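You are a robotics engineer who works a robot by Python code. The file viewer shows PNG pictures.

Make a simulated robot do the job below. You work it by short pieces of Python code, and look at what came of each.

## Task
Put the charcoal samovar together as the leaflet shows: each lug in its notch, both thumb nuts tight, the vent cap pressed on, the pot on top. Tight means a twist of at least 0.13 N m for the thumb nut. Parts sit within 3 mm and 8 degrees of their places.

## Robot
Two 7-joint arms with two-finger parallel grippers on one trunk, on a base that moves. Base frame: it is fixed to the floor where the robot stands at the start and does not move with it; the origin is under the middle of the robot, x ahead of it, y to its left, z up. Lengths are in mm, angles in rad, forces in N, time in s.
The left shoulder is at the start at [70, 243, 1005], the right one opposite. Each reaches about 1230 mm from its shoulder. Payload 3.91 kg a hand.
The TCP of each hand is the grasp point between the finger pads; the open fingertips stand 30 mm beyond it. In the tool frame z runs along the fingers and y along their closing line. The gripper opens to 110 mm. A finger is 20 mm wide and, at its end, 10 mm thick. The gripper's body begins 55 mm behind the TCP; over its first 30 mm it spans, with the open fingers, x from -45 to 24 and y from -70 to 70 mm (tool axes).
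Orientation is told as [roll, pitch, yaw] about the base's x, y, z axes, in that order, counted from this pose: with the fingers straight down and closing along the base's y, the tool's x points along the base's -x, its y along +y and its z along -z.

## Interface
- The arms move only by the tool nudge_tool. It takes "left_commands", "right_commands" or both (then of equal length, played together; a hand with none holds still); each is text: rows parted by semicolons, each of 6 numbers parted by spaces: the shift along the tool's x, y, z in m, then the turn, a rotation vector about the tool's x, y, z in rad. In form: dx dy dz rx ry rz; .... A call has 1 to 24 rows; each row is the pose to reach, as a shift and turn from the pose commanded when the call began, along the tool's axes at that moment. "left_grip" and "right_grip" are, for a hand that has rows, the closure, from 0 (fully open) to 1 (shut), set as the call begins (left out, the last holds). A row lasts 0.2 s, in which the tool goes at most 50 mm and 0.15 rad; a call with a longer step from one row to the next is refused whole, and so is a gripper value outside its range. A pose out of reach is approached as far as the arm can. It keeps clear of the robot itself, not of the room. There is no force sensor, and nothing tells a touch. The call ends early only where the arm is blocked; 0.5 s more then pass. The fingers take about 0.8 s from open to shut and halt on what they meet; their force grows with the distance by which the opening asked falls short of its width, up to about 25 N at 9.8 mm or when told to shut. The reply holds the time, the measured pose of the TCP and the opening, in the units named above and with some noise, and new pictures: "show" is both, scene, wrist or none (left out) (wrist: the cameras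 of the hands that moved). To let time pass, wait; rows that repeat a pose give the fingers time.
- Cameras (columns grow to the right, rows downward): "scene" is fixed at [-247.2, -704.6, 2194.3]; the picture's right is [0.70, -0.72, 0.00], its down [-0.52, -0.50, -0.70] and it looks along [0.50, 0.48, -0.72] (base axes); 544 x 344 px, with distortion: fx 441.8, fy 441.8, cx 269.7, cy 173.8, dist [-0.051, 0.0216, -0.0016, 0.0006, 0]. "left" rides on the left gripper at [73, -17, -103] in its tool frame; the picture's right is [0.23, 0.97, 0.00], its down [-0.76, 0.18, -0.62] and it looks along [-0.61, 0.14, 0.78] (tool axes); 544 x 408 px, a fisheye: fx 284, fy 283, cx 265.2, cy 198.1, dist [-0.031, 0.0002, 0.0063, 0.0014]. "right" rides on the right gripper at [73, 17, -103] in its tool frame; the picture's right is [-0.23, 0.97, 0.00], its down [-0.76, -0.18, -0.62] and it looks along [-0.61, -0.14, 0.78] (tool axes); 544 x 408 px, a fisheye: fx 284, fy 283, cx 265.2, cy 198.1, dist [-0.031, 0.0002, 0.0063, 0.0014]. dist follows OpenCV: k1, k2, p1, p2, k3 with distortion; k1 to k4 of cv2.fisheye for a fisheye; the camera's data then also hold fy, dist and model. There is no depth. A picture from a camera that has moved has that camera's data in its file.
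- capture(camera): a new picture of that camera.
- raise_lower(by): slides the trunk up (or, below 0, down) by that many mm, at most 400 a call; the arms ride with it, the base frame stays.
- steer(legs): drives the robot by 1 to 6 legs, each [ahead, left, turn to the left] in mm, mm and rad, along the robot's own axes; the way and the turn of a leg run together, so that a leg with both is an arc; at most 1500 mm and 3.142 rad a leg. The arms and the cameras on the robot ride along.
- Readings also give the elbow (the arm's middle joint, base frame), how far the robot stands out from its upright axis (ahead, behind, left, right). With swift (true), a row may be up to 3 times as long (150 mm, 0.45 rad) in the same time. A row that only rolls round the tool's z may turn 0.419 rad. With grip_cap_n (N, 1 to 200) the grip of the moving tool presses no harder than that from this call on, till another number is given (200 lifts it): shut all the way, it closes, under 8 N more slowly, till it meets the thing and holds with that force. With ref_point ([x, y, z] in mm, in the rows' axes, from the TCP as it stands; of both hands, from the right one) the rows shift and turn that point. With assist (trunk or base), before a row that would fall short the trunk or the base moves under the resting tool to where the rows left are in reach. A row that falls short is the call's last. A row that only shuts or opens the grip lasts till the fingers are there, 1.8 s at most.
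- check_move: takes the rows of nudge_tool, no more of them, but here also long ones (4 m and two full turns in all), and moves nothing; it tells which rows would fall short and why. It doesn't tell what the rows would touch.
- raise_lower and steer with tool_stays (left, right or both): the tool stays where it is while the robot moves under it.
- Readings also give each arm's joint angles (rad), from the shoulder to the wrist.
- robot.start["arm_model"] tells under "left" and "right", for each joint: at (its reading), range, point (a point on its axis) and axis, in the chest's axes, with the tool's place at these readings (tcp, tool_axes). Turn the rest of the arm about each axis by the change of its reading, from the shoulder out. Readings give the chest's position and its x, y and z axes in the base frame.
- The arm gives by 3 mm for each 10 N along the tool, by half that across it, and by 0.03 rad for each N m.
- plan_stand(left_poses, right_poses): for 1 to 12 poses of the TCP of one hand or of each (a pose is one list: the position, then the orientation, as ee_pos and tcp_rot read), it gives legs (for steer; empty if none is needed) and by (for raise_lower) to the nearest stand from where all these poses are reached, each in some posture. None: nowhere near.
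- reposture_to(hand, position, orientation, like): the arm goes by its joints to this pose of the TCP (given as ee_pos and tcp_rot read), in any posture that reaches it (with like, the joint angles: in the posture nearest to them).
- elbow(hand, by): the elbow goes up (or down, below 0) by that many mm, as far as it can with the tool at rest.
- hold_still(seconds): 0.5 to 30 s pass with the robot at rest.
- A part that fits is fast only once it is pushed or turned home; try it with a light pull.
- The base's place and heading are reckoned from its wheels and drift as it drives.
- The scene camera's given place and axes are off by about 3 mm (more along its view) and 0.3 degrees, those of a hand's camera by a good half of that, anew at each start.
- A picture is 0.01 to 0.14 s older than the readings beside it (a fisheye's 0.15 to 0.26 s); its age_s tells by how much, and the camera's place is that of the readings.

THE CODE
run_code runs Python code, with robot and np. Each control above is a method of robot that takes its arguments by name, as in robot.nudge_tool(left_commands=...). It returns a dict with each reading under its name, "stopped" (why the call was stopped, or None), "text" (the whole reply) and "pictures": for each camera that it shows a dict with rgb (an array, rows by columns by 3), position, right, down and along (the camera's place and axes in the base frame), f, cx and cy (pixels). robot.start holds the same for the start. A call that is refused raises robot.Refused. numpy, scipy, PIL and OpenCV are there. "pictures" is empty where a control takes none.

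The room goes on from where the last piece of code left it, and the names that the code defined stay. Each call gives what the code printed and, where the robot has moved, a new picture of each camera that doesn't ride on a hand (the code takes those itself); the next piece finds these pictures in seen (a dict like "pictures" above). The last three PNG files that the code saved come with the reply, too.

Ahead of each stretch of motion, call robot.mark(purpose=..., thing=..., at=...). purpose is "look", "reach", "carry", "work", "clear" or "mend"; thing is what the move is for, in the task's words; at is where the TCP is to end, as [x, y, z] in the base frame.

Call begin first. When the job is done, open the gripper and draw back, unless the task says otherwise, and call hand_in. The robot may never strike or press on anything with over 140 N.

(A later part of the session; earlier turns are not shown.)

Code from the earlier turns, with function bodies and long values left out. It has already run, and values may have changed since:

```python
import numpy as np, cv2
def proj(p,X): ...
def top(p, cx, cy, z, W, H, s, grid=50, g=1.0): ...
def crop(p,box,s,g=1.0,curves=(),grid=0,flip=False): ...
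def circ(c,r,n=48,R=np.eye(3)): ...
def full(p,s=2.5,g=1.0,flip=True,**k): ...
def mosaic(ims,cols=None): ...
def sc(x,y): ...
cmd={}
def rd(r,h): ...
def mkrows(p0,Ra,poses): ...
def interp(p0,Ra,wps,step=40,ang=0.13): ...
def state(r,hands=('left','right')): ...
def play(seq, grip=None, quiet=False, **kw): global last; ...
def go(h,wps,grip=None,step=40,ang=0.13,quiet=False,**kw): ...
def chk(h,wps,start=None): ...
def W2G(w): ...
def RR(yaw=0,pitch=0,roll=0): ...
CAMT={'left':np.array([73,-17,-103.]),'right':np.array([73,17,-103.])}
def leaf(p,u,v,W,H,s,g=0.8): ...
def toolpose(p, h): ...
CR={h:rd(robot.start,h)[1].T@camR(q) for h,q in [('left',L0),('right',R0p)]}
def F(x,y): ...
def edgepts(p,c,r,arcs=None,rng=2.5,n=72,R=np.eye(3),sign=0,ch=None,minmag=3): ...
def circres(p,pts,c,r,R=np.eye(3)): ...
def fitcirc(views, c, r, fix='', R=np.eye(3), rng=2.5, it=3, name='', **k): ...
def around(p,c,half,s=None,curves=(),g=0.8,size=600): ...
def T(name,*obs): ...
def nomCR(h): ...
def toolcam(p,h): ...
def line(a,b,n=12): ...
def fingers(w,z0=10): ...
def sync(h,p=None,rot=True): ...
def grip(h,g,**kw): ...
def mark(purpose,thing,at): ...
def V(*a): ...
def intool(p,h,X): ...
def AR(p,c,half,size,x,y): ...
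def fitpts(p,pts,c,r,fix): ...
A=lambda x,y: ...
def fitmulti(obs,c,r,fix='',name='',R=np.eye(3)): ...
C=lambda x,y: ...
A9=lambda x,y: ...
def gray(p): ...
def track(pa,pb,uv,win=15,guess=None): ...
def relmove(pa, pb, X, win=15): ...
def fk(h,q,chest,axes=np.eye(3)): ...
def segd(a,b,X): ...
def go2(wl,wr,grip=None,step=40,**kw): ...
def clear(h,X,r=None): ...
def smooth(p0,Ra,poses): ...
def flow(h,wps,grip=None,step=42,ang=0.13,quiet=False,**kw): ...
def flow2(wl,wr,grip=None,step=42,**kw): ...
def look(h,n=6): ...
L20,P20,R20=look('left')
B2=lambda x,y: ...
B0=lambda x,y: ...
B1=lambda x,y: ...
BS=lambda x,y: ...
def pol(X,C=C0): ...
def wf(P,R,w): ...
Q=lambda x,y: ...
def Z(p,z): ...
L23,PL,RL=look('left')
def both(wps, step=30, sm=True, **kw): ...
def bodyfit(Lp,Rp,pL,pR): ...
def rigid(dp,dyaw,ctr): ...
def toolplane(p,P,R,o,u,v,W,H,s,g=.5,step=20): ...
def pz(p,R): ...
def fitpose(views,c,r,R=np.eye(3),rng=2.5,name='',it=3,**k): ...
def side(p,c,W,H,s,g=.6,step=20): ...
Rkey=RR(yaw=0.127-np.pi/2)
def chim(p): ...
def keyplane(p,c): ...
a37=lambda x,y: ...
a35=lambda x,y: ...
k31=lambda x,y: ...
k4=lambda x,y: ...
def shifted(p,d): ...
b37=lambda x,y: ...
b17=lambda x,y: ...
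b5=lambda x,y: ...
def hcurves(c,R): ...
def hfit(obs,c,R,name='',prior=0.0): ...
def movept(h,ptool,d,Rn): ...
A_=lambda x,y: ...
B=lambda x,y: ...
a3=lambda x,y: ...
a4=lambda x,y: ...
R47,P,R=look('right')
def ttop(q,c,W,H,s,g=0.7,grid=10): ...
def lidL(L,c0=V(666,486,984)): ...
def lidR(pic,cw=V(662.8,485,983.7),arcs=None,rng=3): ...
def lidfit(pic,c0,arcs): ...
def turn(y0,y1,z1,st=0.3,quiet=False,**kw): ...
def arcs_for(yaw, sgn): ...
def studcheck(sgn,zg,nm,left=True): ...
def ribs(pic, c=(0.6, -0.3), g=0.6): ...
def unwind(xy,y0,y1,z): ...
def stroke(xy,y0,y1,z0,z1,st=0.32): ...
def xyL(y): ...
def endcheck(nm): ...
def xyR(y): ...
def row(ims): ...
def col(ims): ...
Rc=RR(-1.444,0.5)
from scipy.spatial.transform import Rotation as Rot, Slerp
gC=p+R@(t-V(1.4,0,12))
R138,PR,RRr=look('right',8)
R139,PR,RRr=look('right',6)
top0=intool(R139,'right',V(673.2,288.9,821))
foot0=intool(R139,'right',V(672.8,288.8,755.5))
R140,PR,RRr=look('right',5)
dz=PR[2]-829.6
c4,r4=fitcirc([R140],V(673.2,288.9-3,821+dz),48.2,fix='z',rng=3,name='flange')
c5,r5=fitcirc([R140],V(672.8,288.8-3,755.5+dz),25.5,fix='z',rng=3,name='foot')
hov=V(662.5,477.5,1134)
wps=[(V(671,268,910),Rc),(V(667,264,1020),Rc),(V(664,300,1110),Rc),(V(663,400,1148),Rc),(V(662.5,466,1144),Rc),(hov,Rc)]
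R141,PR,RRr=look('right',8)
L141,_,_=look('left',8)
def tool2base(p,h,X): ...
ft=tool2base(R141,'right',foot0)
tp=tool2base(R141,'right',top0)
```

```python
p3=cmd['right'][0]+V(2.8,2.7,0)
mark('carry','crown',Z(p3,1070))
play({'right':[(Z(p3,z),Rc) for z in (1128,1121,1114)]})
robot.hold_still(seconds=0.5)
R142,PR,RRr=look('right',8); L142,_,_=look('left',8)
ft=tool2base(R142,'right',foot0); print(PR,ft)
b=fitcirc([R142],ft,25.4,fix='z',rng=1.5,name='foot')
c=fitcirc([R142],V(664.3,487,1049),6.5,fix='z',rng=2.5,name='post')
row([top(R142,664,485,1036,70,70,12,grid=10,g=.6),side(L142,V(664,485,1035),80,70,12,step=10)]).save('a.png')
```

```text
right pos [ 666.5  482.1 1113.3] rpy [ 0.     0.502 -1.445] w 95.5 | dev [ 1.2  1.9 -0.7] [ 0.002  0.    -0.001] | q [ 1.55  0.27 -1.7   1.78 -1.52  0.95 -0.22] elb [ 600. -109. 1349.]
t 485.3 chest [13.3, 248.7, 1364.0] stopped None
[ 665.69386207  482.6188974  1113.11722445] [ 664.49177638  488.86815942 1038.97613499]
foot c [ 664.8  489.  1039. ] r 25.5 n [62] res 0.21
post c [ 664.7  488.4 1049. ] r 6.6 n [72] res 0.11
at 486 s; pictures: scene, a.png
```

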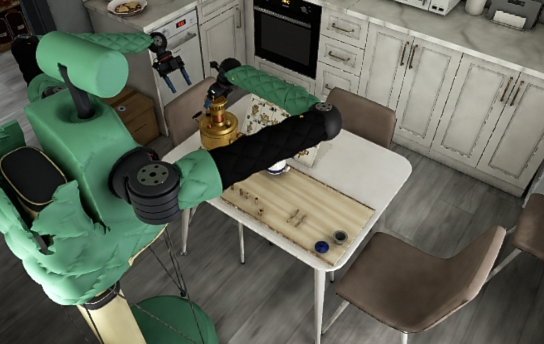

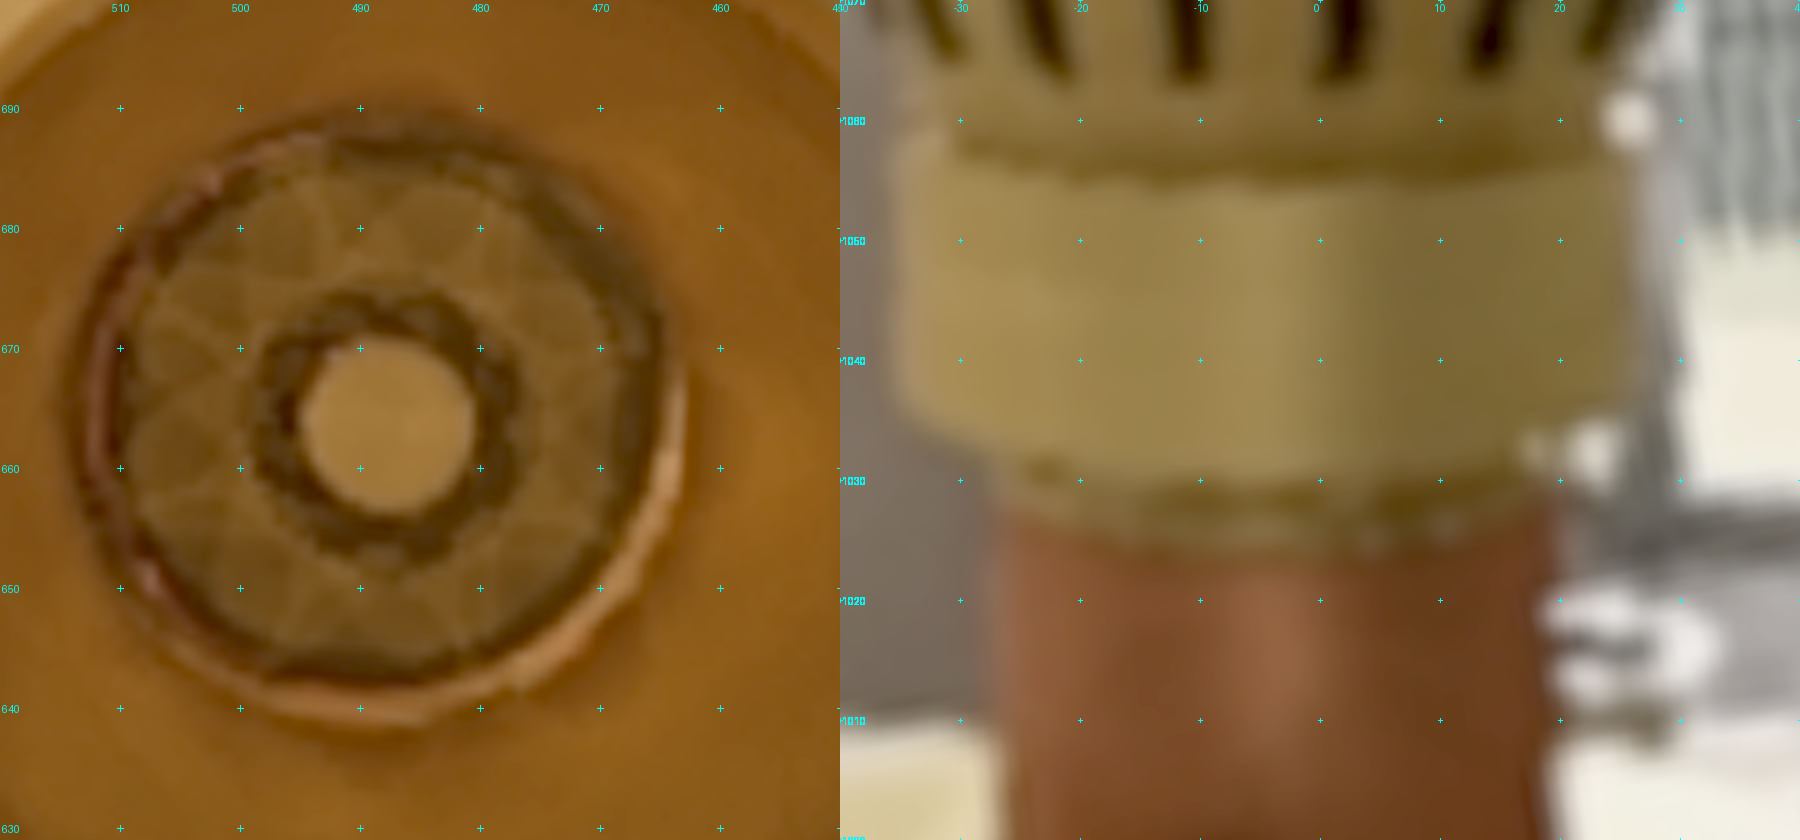

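```python
p3=cmd['right'][0]+V(-0.5,-0.8,0)
play({'right':[(Z(p3,z),Rc) for z in (1111,1107,1101,1093,1085,1079,1075)]})
robot.hold_still(seconds=0.5)
R143,PR,RRr=look('right',8); L143,_,_=look('left',8)
ft=tool2base(R143,'right',foot0); print(PR,ft)
a=fitcirc([R143],tool2base(R143,'right',top0),48.2,fix='z',rng=1.5,name='flange')
c=fitcirc([R143],V(664.3,487.5,1049),6.5,fix='z',rng=2.5,name='post')
row([top(R143,664,485,1036,70,70,10,grid=10,g=.6),side(L143,V(664,485,1025),110,100,9,step=10)]).save('a.png')
```

```text
right pos [ 666.2  478.4 1073.4] rpy [ 0.     0.502 -1.445] w 95.5 | dev [ 1.4 -1.  -1.6] [ 0.002  0.    -0.001] | q [ 1.51  0.27 -1.72  1.77 -1.56  0.92 -0.22] elb [ 606. -106. 1329.]
t 487.5 chest [13.2, 248.9, 1364.0] stopped None
[ 665.64702869  478.686045   1073.076756  ] [664.50151452 485.05372456 998.94212532]
flange c [ 664.7  485.2 1064.4] r 48.3 n [50] res 0.10
post c [ 665.4  485.8 1049. ] r 6.6 n [72] res 0.06
at 488 s; pictures: scene, a.png
```

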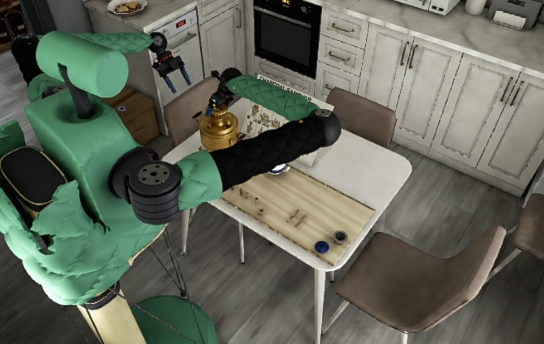

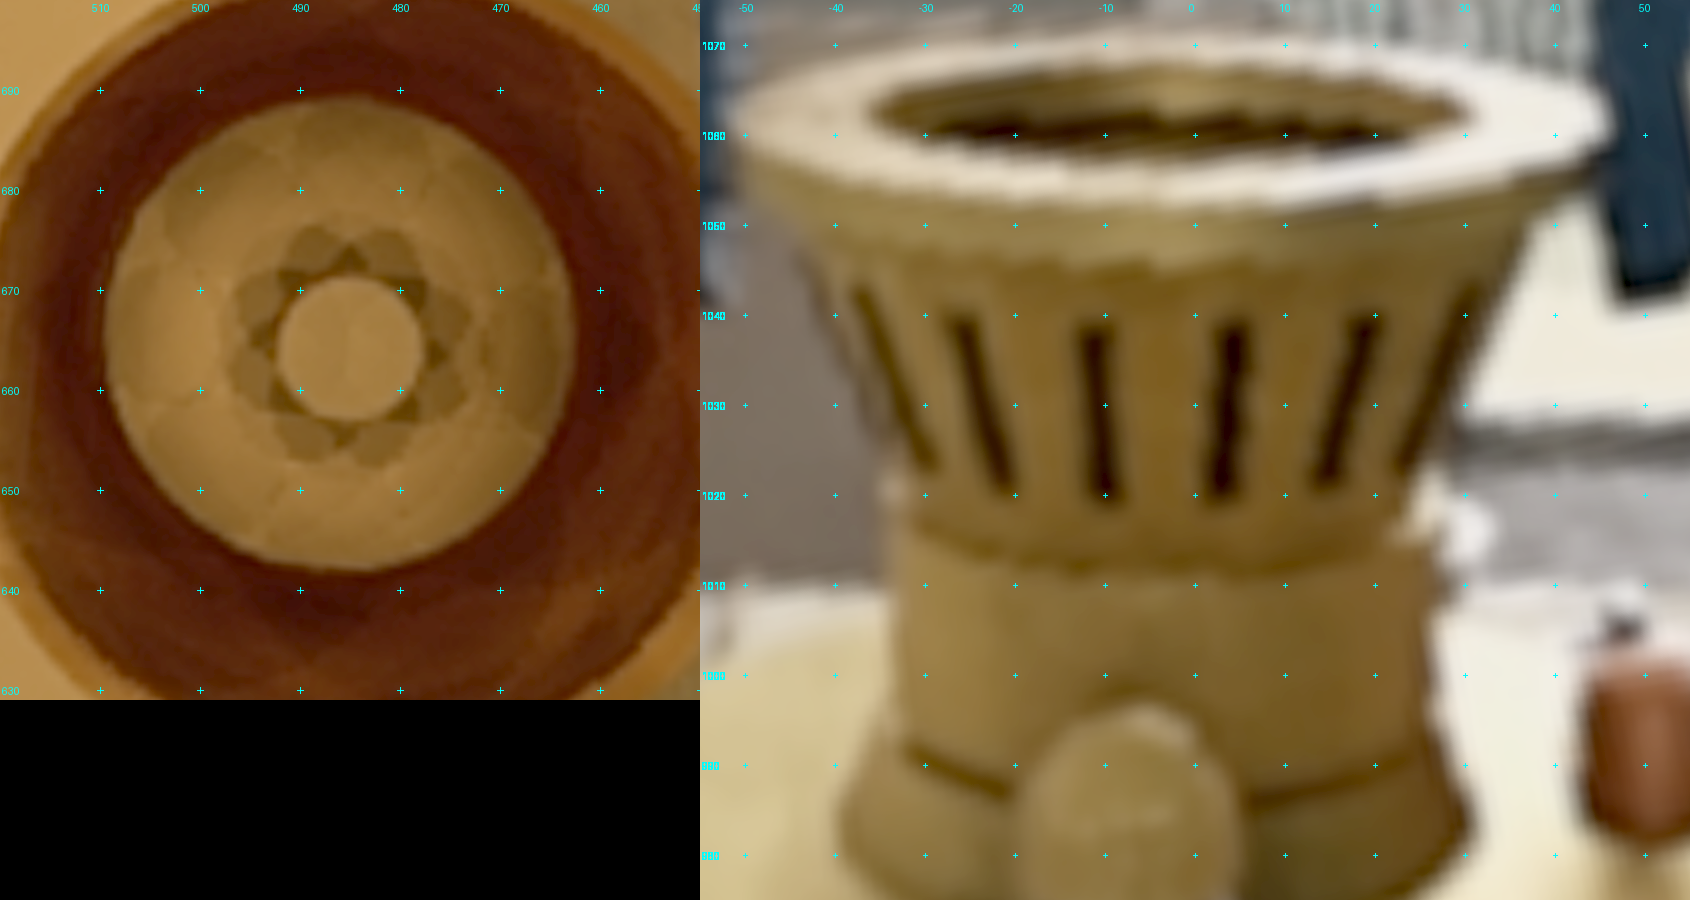

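```python
rays=[]
for n,c0,arcs in (('R114',(795,262),None),('R134',(793,260),None),('R112',(795,262),None),('R137',(797,265),None),('R138',(798,265),None),('R140',(798,264),None)):
    p=globals()[n]
    ims=top(p,797,264,815,90,90,7,grid=10)
    rays.append(ims)
col([row(rays[:3]),row(rays[3:])]).save('a.png')
for n in ('R114','R134','R112','R137','R138','R140'): print(n,globals()[n]['position'])
```

```text
R114 [ 740.2  447.9 1136.5]
R134 [ 592.1  493.5 1200.3]
R112 [ 671.3  500.2 1135.7]
R137 [689.1 285.3 989.6]
R138 [689.1 299.  954.7]
R140 [690.  294.1 978.4]
at 488 s; pictures: a.png
```

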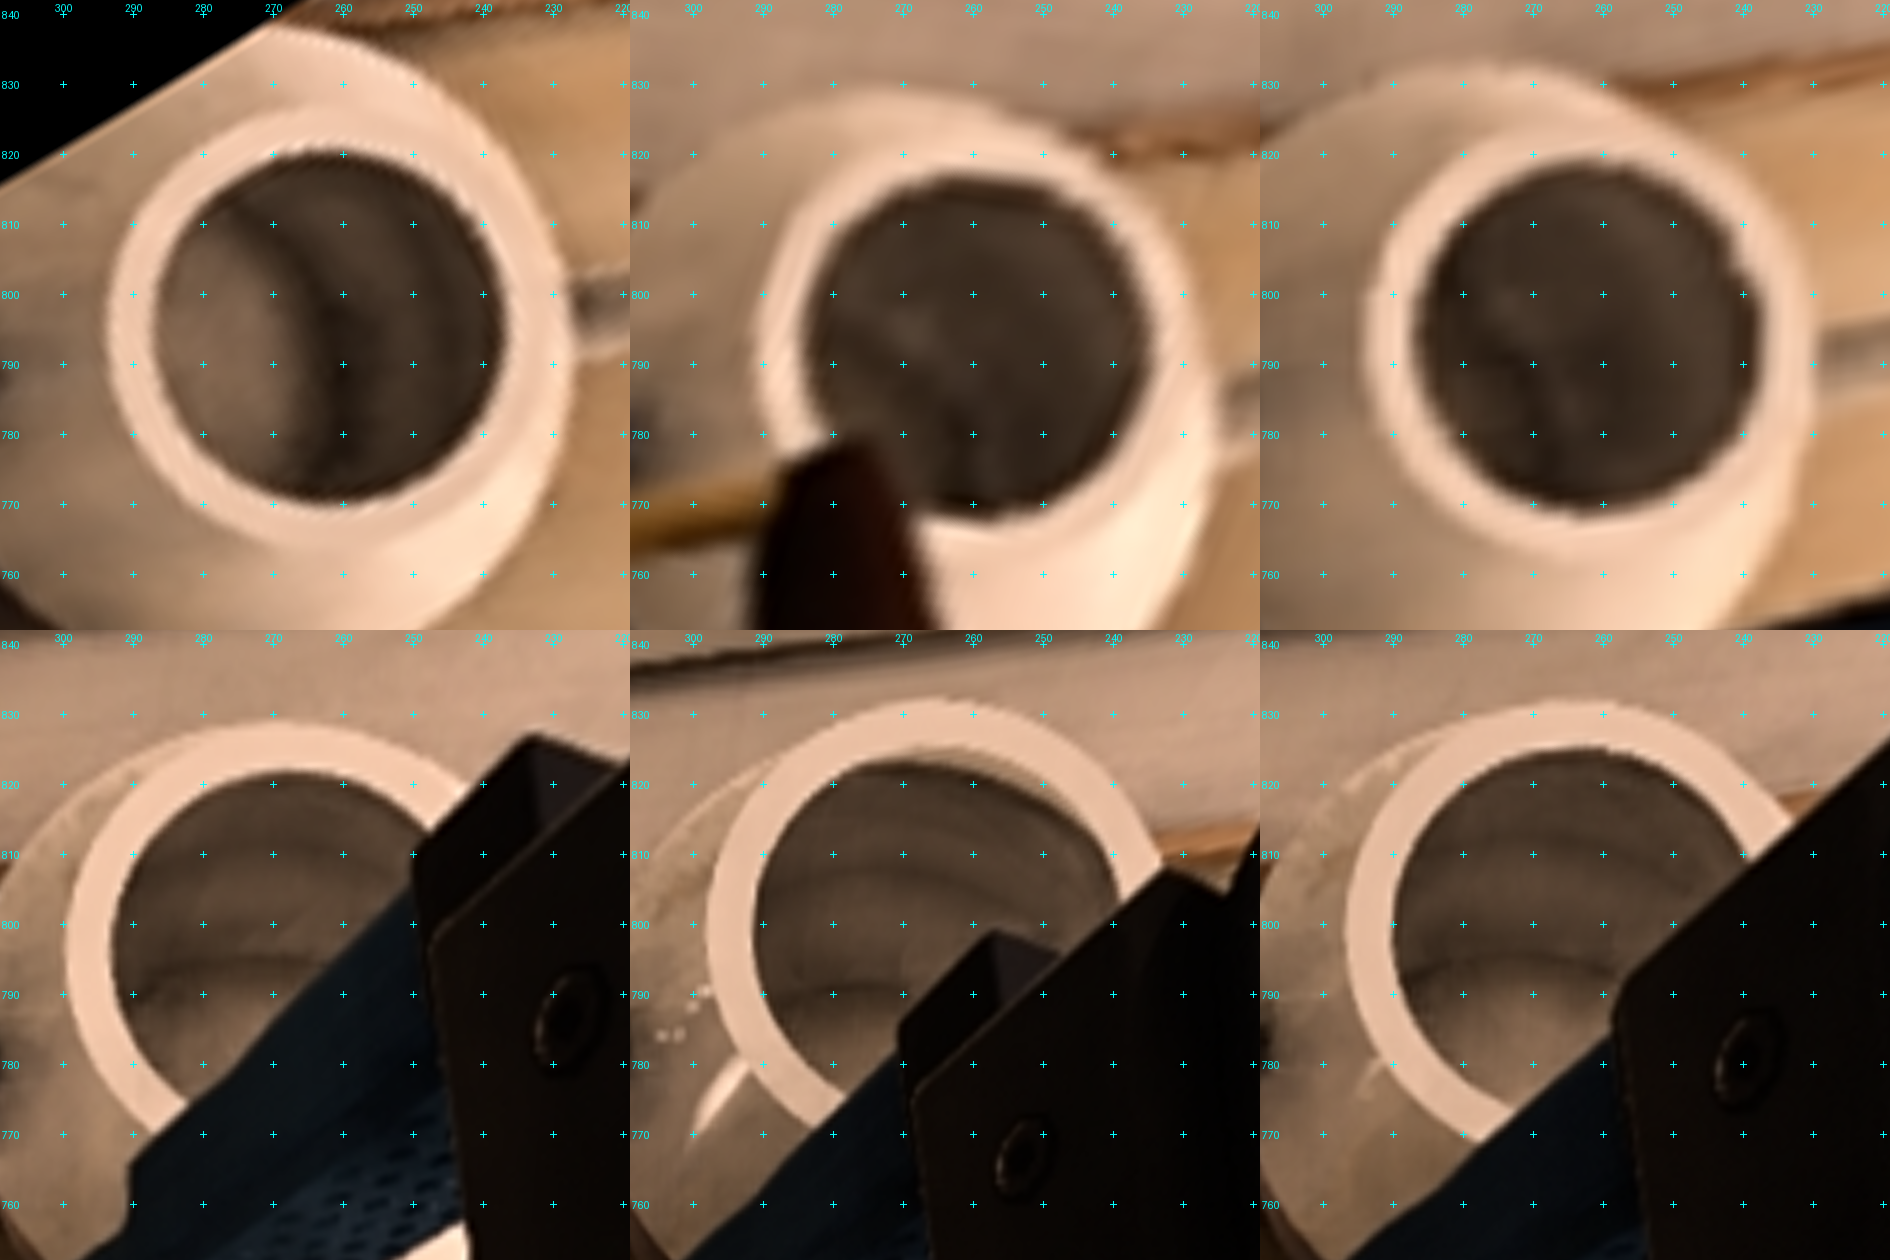

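```python
cP=V(793,267,790)
cand=[]
Ln=sorted([k for k in globals() if k[0] in 'LR' and k[1:].isdigit() and isinstance(globals()[k],dict) and 'rgb' in globals()[k]],key=lambda s:int(s[1:]))
for n in Ln:
    p=globals()[n]
    d=cP-p['position']
    uv=np.ravel(proj(p,cP))
    el=np.degrees(np.arctan2(-d[2],np.hypot(*d[:2])))
    if el<42 and -5<uv[0]<549 and 0<uv[1]<240 and np.linalg.norm(d)<620: print(n,np.round(p['position']),np.round(uv),round(np.linalg.norm(d)),round(el))
```

```text
R2 [ 672. -206. 1155.] [527. 105.] 610 37
R3 [ 671. -204. 1156.] [527. 105.] 608 37
L7 [ 592.  465. 1002.] [ 39. 164.] 353 37
L8 [590. 461. 984.] [ 34. 176.] 341 35
L9 [590. 461. 949.] [ 16. 196.] 323 30
L10 [590. 462. 945.] [ 14. 199.] 321 29
L11 [589. 462. 943.] [ 12. 200.] 321 28
L12 [ 584.  448. 1018.] [ 58. 166.] 358 40
L15 [590. 459. 989.] [ 38. 173.] 343 35
L18 [592. 462. 989.] [ 36. 172.] 343 35
L19 [592. 461. 974.] [ 29. 180.] 334 33
L20 [592. 460. 962.] [ 23. 187.] 328 32
L21 [ 591.  452. 1025.] [ 58. 158.] 361 41
L22 [ 719.  -60. 1070.] [462. 175.] 437 40
L23 [ 720.  -57. 1001.] [486. 205.] 394 32
L24 [ 721.  -57. 1039.] [473. 190.] 415 37
R25 [ 555.  543. 1062.] [440. 216.] 454 37
L26 [ 579.  547. 1083.] [ 35. 128.] 459 40
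R26 [ 557.  546. 1053.] [441. 221.] 451 36
L27 [ 579.  547. 1083.] [ 35. 128.] 458 40
R27 [ 556.  547. 1033.] [447. 231.] 440 34
L28 [ 583.  547. 1082.] [ 35. 127.] 456 40
R28 [ 557.  546. 1031.] [447. 232.] 438 33
L29 [ 584.  544. 1069.] [ 30. 130.] 446 39
R29 [ 546.  531. 1096.] [438. 195.] 474 40
R45 [706.  79. 935.] [513. 150.] 253 35
R46 [706.  77. 910.] [533. 169.] 241 30
R47 [704.  78. 929.] [517. 157.] 250 34
R48 [704.  78. 929.] [517. 157.] 250 34
R59 [ 664.  620. 1122.] [360. 230.] 501 41
at 488 s; pictures: none, as the robot has not moved
```

```python
col([row([side(p,V(793,267,790),200,130,4.5,step=10) for p in (L23,R47)]),row([side(p,V(793,267,790),200,130,4.5,step=10) for p in (L20,R138)])]).save('a.png')
```

```text
at 488 s; pictures: a.png
```

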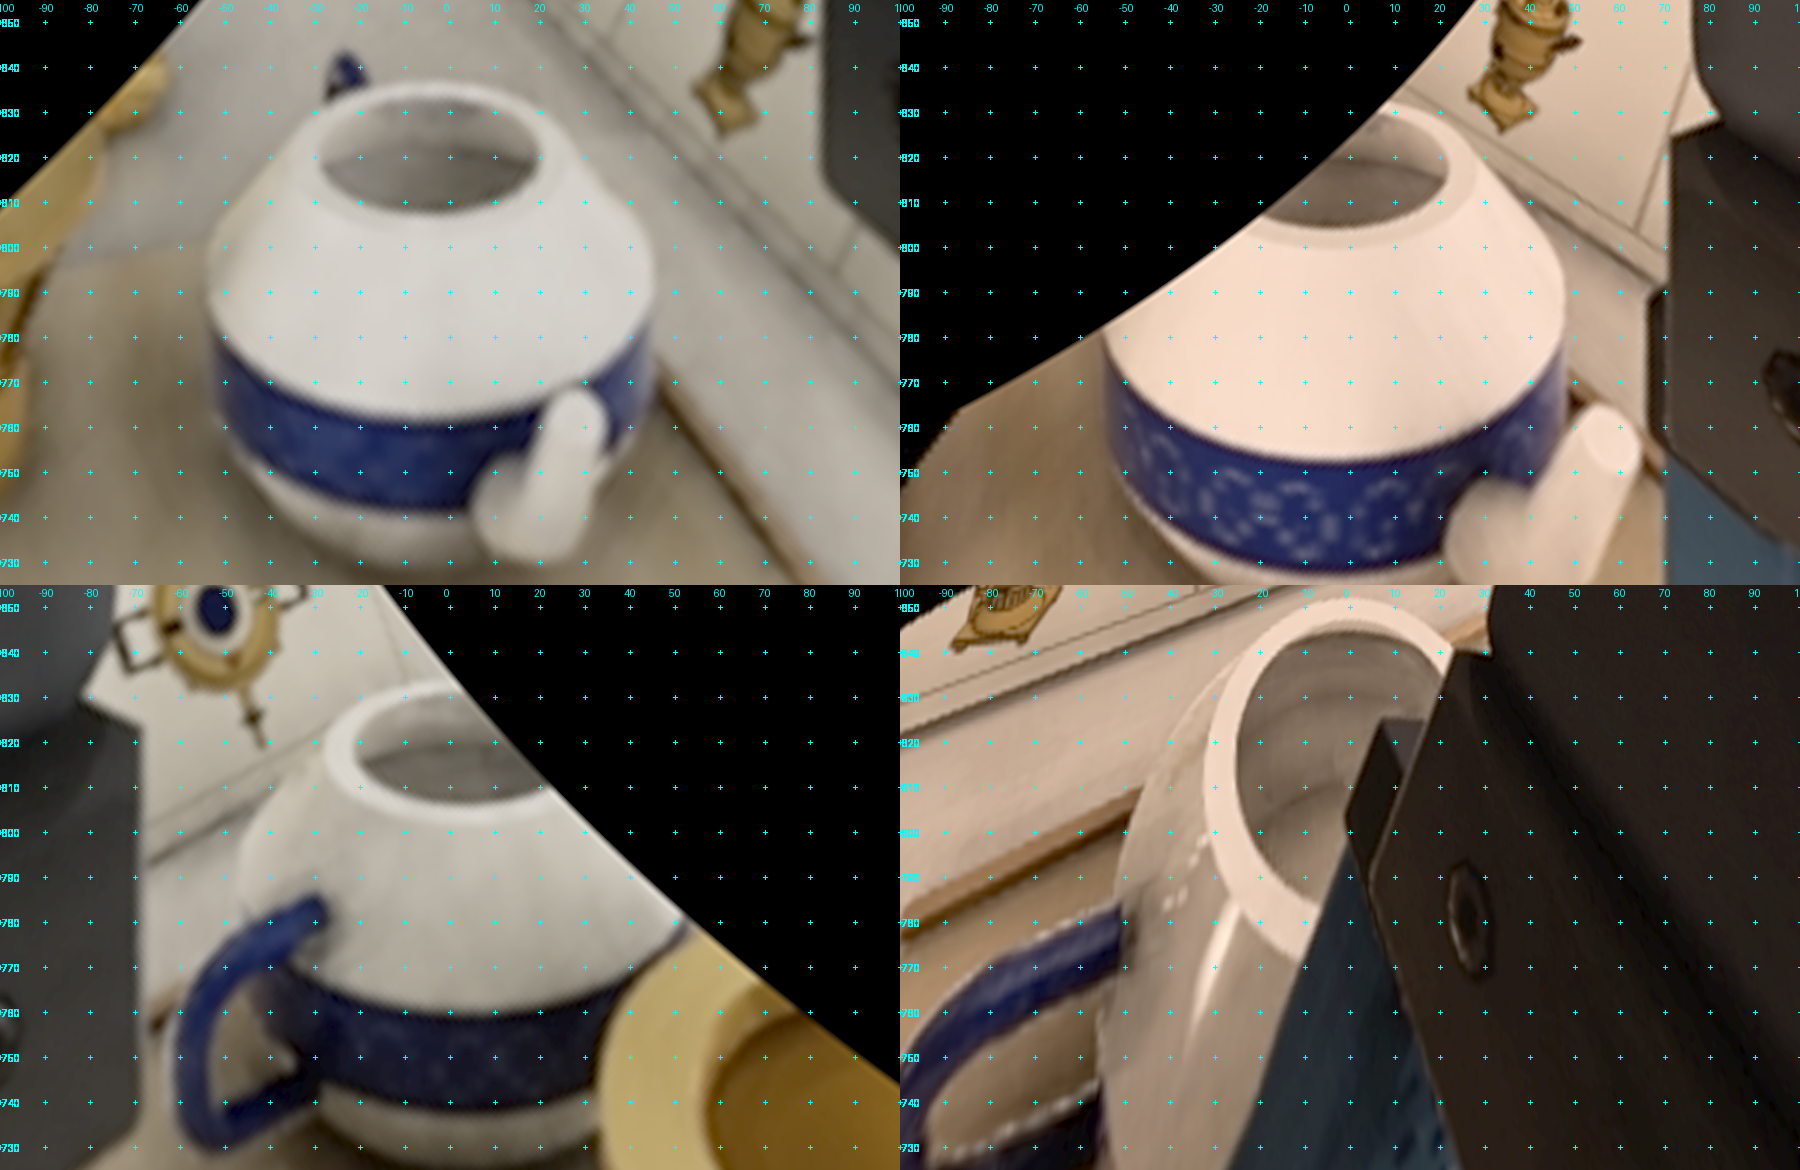

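```python
p4=cmd['right'][0]+V(0.4,0.6,0)
play({'right':[(Z(p4,z),Rc) for z in (1073.5,1072,1072)]})
L144,_,_=look('left',4)
mark('clear','crown',Z(p4,1120))
play({'right':[(Z(p4,1072.3),Rc),(Z(p4,1072.5),Rc),(Z(p4,1073),Rc),(Z(p4,1090)+V(0,-2,0),Rc),(Z(p4,1120)+V(0,-10,0),Rc)]},{'right':0.0},quiet=True)
R144,PR,RRr=look('right',4)
hovP=V(793,267,868)
sl=Slerp([0,1],Rot.from_matrix([Rc,Rkey]))
mark('reach','teapot',hovP)
flow('right',[(V(700,380,1120),sl(0.2).as_matrix()),(V(772,282,985),sl(0.75).as_matrix()),(V(791,268,905),Rkey),(hovP,Rkey)])
robot.hold_still(seconds=0.5)
R145,PR,RRr=look('right',8); L145,_,_=look('left',8)
print(PR)
full(R145,s=2).save('a.png')
top(R145,793,267,821,220,160,5,grid=10).save('b.png')
side(L145,V(664,485,1025),120,100,8,step=10).save('c.png')
```

```text
right pos [ 664.7  480.2 1072.9] rpy [ 0.002  0.502 -1.445] w 95.5 | dev [-0.5  0.2  0.9] [ 0.002 -0.001 -0.002] | q [ 1.51  0.27 -1.72  1.77 -1.57  0.92 -0.22] elb [ 603. -112. 1324.]
t 488.7 chest [12.8, 248.9, 1364.1] stopped None
right pos [792.1 268.9 865.4] rpy [ 0.000e+00 -1.000e-03 -1.443e+00] w 110.1 | dev [-0.9  1.9 -2.6] [-0.001 -0.     0.001] | q [ 1.44  0.33 -1.97  1.48 -1.68  1.12 -0.49] elb [ 589. -141. 1284.]
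t 493.2 chest [12.6, 248.3, 1367.3] stopped None
[793.08746638 268.43409496 865.34520539]
at 494 s; pictures: scene, a.png, b.png, c.png
```

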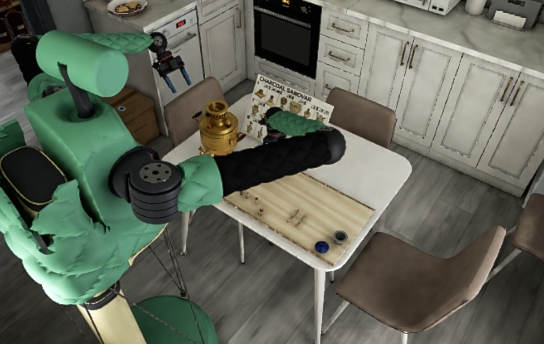

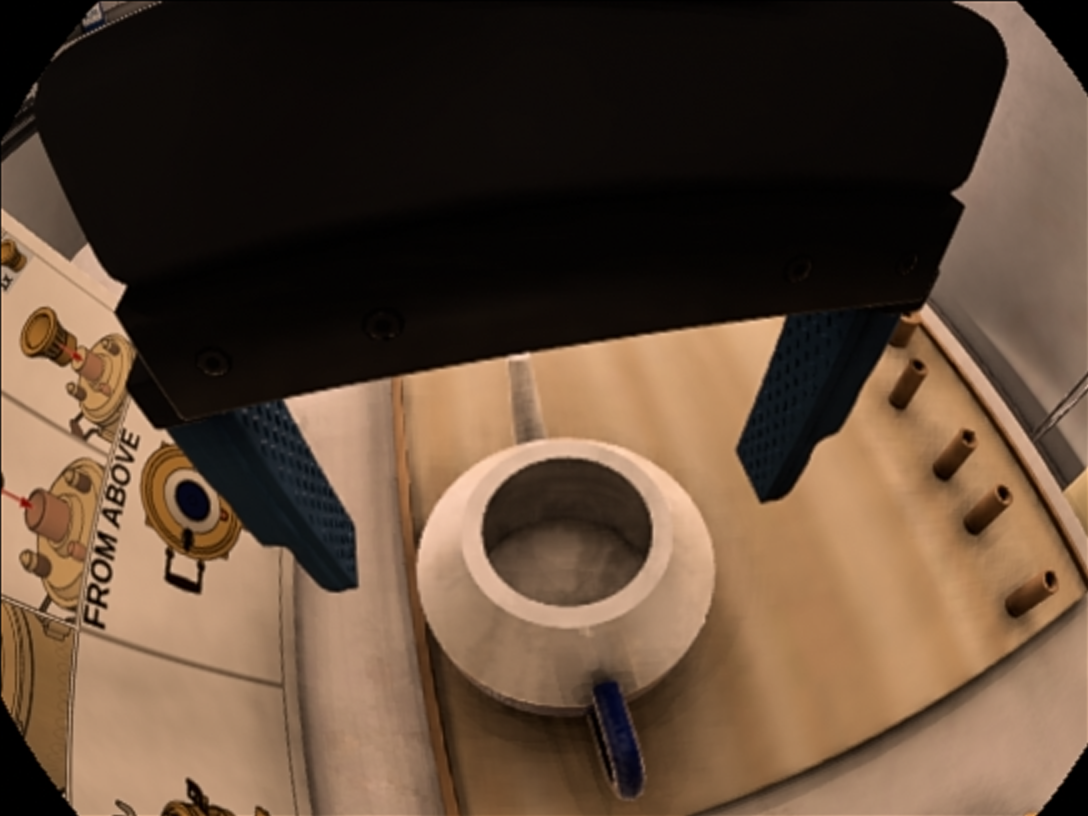

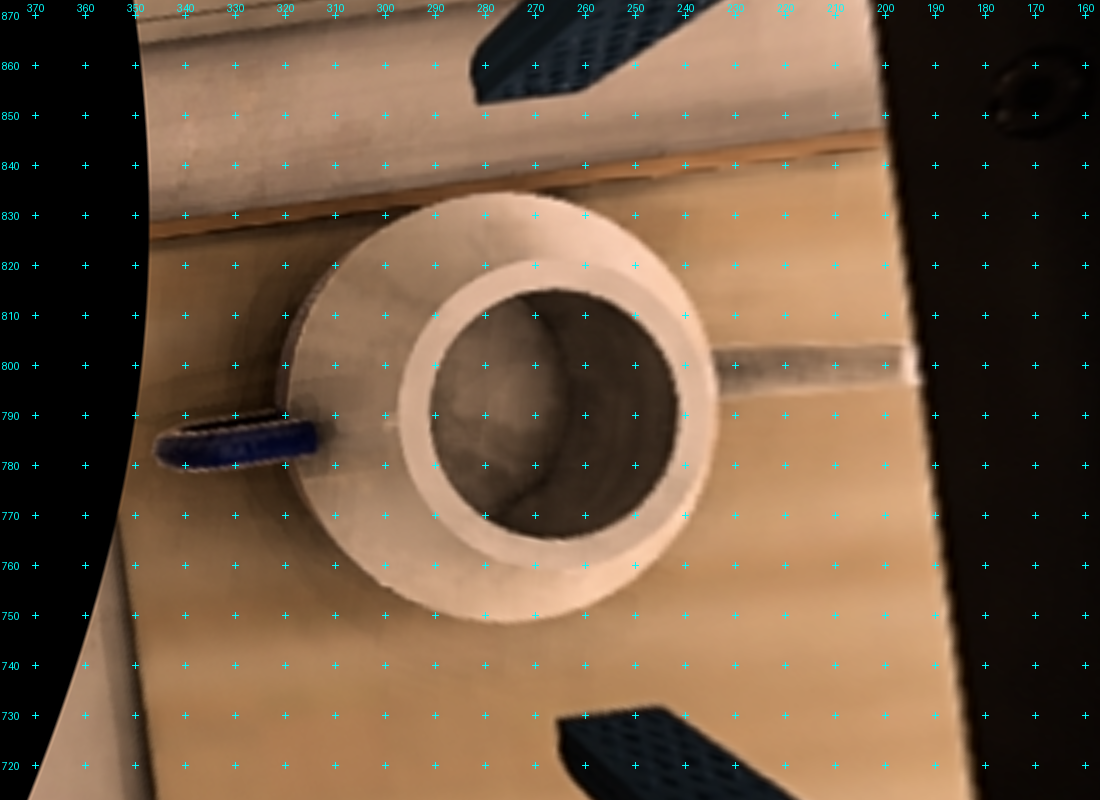

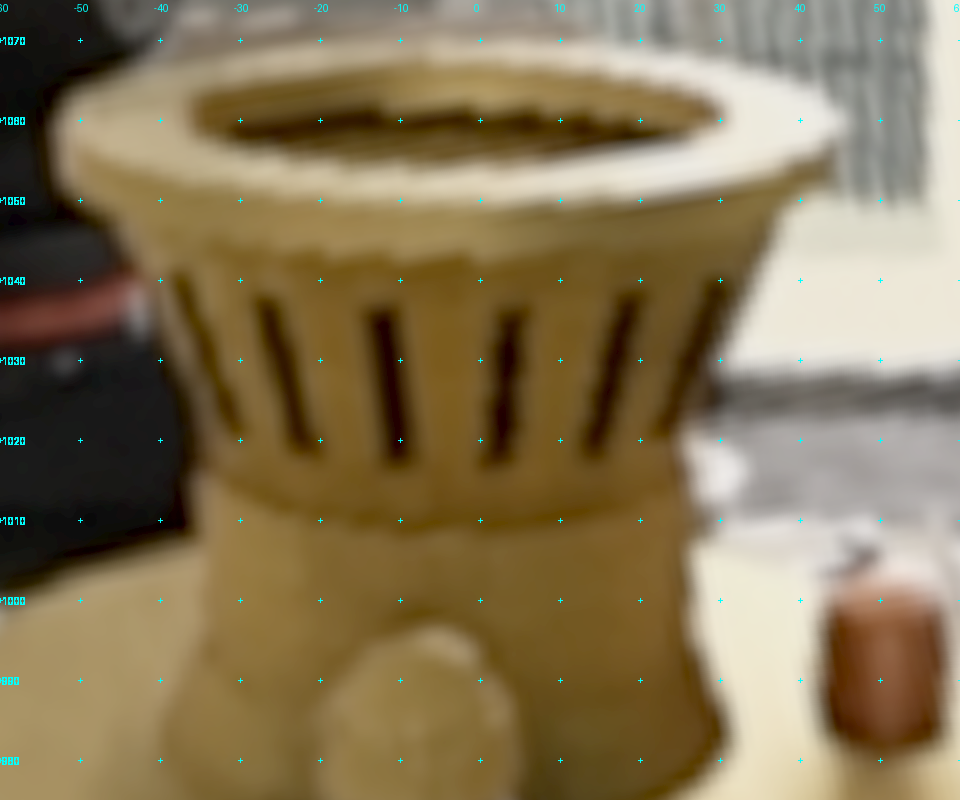

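```python
cm,rm=fitcirc([R145],V(790.2,266,821),24.9,fix='z',rng=1.5,name='mouth')
cb,rb=fitcirc([(R145,[(-130,60),(120,230)])],V(790,266,798),49.5,fix='z',rng=2.5,name='belly')
t=intool(R145,'right',cm); print(t, intool(R145,'right',cb))
p,R=cmd['right']
gP=p+R@V(t[0]-1.4,t[1],0); gP[2]=804
print(gP)
mark('reach','teapot',gP)
go('right',[(Z(gP,845),Rkey,12)],quiet=True)
R146,PR,RRr=look('right',5)
cm2,rm2=fitcirc([R146],V(790.2,266,821),24.9,fix='z',rng=2.5,name='mouth')
print(PR,intool(R146,'right',cm2))
```

```text
mouth c [790.1 266.2 821. ] r 25.0 n [72] res 0.10
belly c [790.1 265.9 798. ] r 49.7 n [60] res 0.10
[-1.7992597  -3.18605022 44.35051557] [-1.96411187 -3.2064974  67.35087568]
[790.24482381 263.42296453 804.        ]
mouth c [790.6 268.4 821. ] r 24.1 n [72] res 0.10
[791.0742978  263.98928591 843.02619193] [ 4.43949872  0.08539592 22.02386865]
at 495 s; pictures: scene
```

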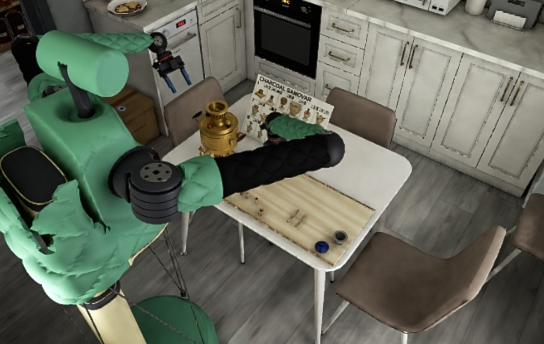

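```python
R146,PR,RRr=look('right',6)
cm2,rm2=fitcirc([R146],V(790.2,266,821),24.9,fix='z',rng=2.5,name='mouth')
t=intool(R146,'right',cm2)
print(PR,t)
p,R=cmd['right']
if abs(t[1])<2.5 and abs(t[0]-1.4)<4:
    gP=p+R@V(t[0]-1.4,t[1],0); gP[2]=804.5
    go('right',[(gP,Rkey,11)])
    robot.hold_still(seconds=0.5)
    R147,PR,RRr=look('right',6)
    print(PR)
    full(R147,s=2).save('a.png')
    cb,rb=fitcirc([(R147,[(20,160)])],V(790,266,798),49.7,fix='zr',rng=2.5,name='belly')
    print(intool(R147,'right',cb))
```

```text
mouth c [790.6 268.4 821. ] r 24.1 n [72] res 0.10
[791.0742978  263.98928591 843.02619193] [ 4.4382414   0.08632713 22.02387006]
right pos [791.4 266.5 803.6] rpy [ 0.000e+00 -1.000e-03 -1.443e+00] w 110.1 | dev [ 1.5  0.1 -0.9] [-0.001 -0.     0.001] | q [ 1.37  0.31 -1.99  1.41 -1.72  1.06 -0.51] elb [ 584. -126. 1246.]
t 495.7 chest [12.8, 248.6, 1367.3] stopped None
[790.92900732 265.33358143 803.22511181]
belly c [790.8 265.8 798. ] r 49.7 n [27] res 0.30
[ 0.509542   -0.11342848  5.22558521]
at 496 s; pictures: scene, a.png
```

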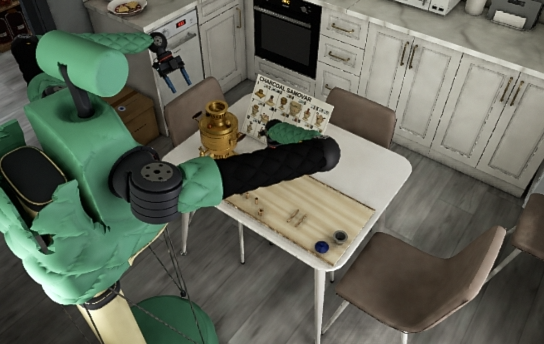

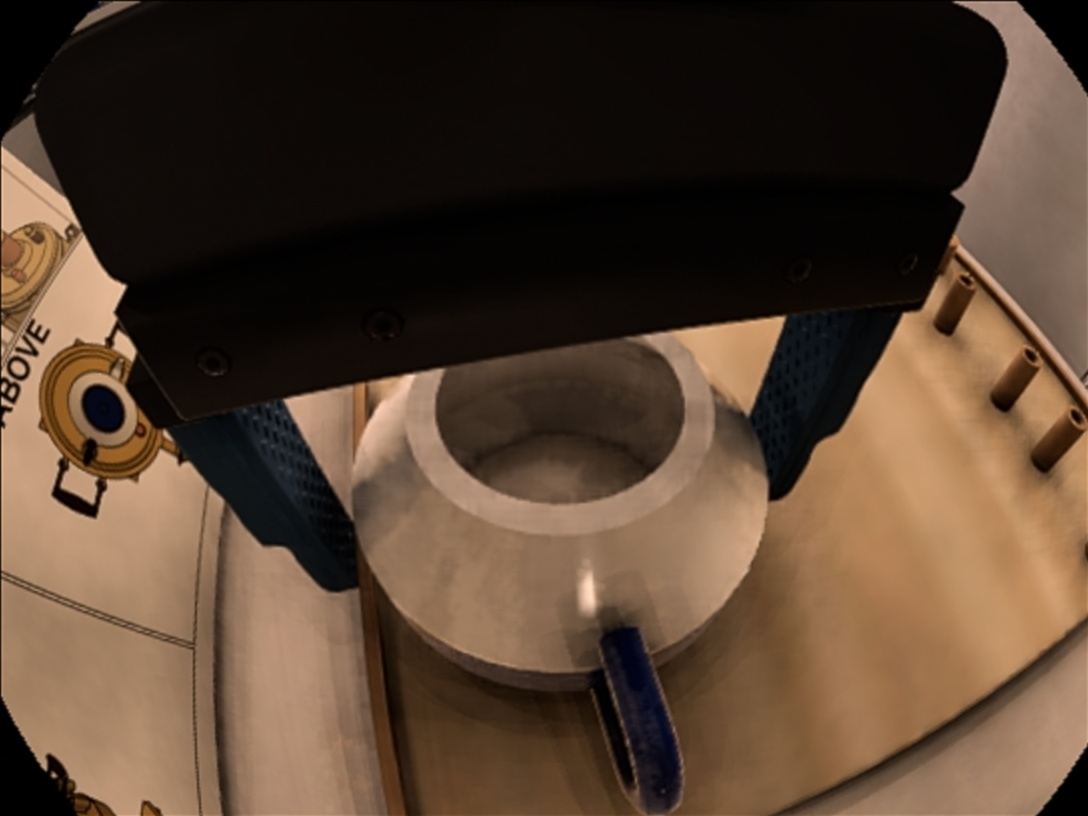

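```python
play({'right':[(gP,Rkey)]*4},{'right':1.0},grip_cap_n=200)
robot.hold_still(seconds=0.5) if False else None
R148,PR,RRr=look('right',5)
q=toolcam(R148,'right')
m0=fitcirc([(q,[(-100,100)])],V(0.7,0,-17.8),25.0,fix='z',rng=2,name='mouth')
b0=fitcirc([(q,[(-80,-20),(20,80)])],V(0.5,0,5.2),49.7,fix='z',rng=2,name='belly')
hov=V(664.5,485,1126)
mark('carry','teapot',hov)
play({'right':[(gP+V(0,0,z),Rkey) for z in (4,12,28)]})
R149,PR,RRr=look('right',5)
q=toolcam(R149,'right')
m1=fitcirc([(q,[(-100,100)])],V(0.7,0,-17.8),25.0,fix='z',rng=2,name='mouth')
b1=fitcirc([(q,[(-80,-20),(20,80)])],V(0.5,0,5.2),49.7,fix='z',rng=2,name='belly')
full(R149,s=2).save('a.png')
```

```text
right pos [791.7 266.4 803.6] rpy [ 0.000e+00  1.000e-03 -1.443e+00] w 95.5 | dev [ 1.8 -0.  -0.9] [0.001 0.    0.001] | q [ 1.37  0.31 -1.99  1.41 -1.72  1.06 -0.51] elb [ 584. -126. 1246.]
t 497.6 chest [12.8, 248.6, 1367.2] stopped None
mouth c [  0.2  -0.2 -17.8] r 25.2 n [41] res 0.11
belly c [ 0.3 -0.1  5.2] r 49.7 n [26] res 0.14
right pos [792.7 265.8 831.7] rpy [ 2.000e-03  1.000e-03 -1.443e+00] w 95.5 | dev [ 2.8 -0.6 -0.8] [ 0.001 -0.002  0.001] | q [ 1.41  0.32 -1.99  1.45 -1.69  1.08 -0.5 ] elb [ 586. -132. 1264.]
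t 498.6 chest [12.5, 248.1, 1367.4] stopped None
mouth c [  0.2  -0.2 -17.8] r 25.2 n [41] res 0.10
belly c [ 0.5 -0.   5.2] r 49.5 n [26] res 0.20
at 499 s; pictures: scene, a.png
```

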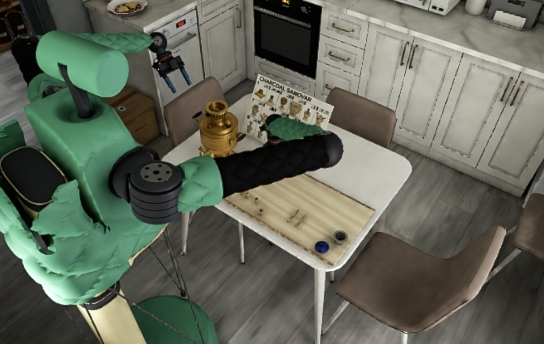

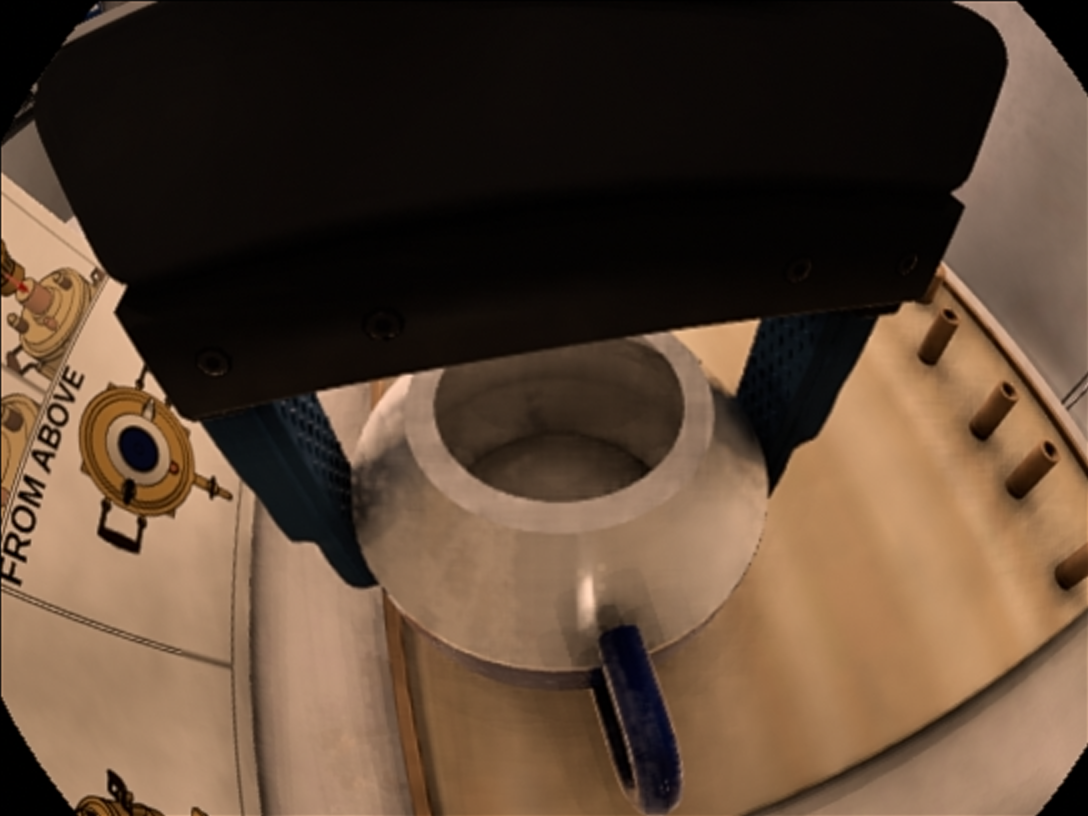

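```python
wps=[(V(788,268,900),Rkey),(V(782,276,1010),Rkey),(V(748,322,1112),Rkey),(V(690,432,1142),Rkey),(V(667,478,1134),Rkey),(hov,Rkey)]
chk('right',wps)
flow('right',wps,step=38)
robot.hold_still(seconds=0.6)
R150,PR,RRr=look('right',8); L150,_,_=look('left',8)
print(PR)
full(R150,s=2).save('a.png')
side(L150,V(664,485,1065),130,90,8,step=10).save('c.png')
q=toolcam(R150,'right')
ttop(q,V(20,0,65),150,130,7).save('b.png')
```

```text
every row is in reach
right pos [ 666.5  484.8 1125.9] rpy [ 2.000e-03  1.000e-03 -1.443e+00] w 95.5 | dev [ 2.  -0.2 -0.1] [ 0.001 -0.002  0.001] | q [ 1.7   0.09 -1.79  1.67 -1.47  1.34 -0.14] elb [ 610.   -8. 1430.]
t 502.4 chest [13.5, 248.9, 1365.1] stopped None
[ 664.80696153  484.40998577 1125.63646545]
at 503 s; pictures: scene, a.png, c.png, b.png
```

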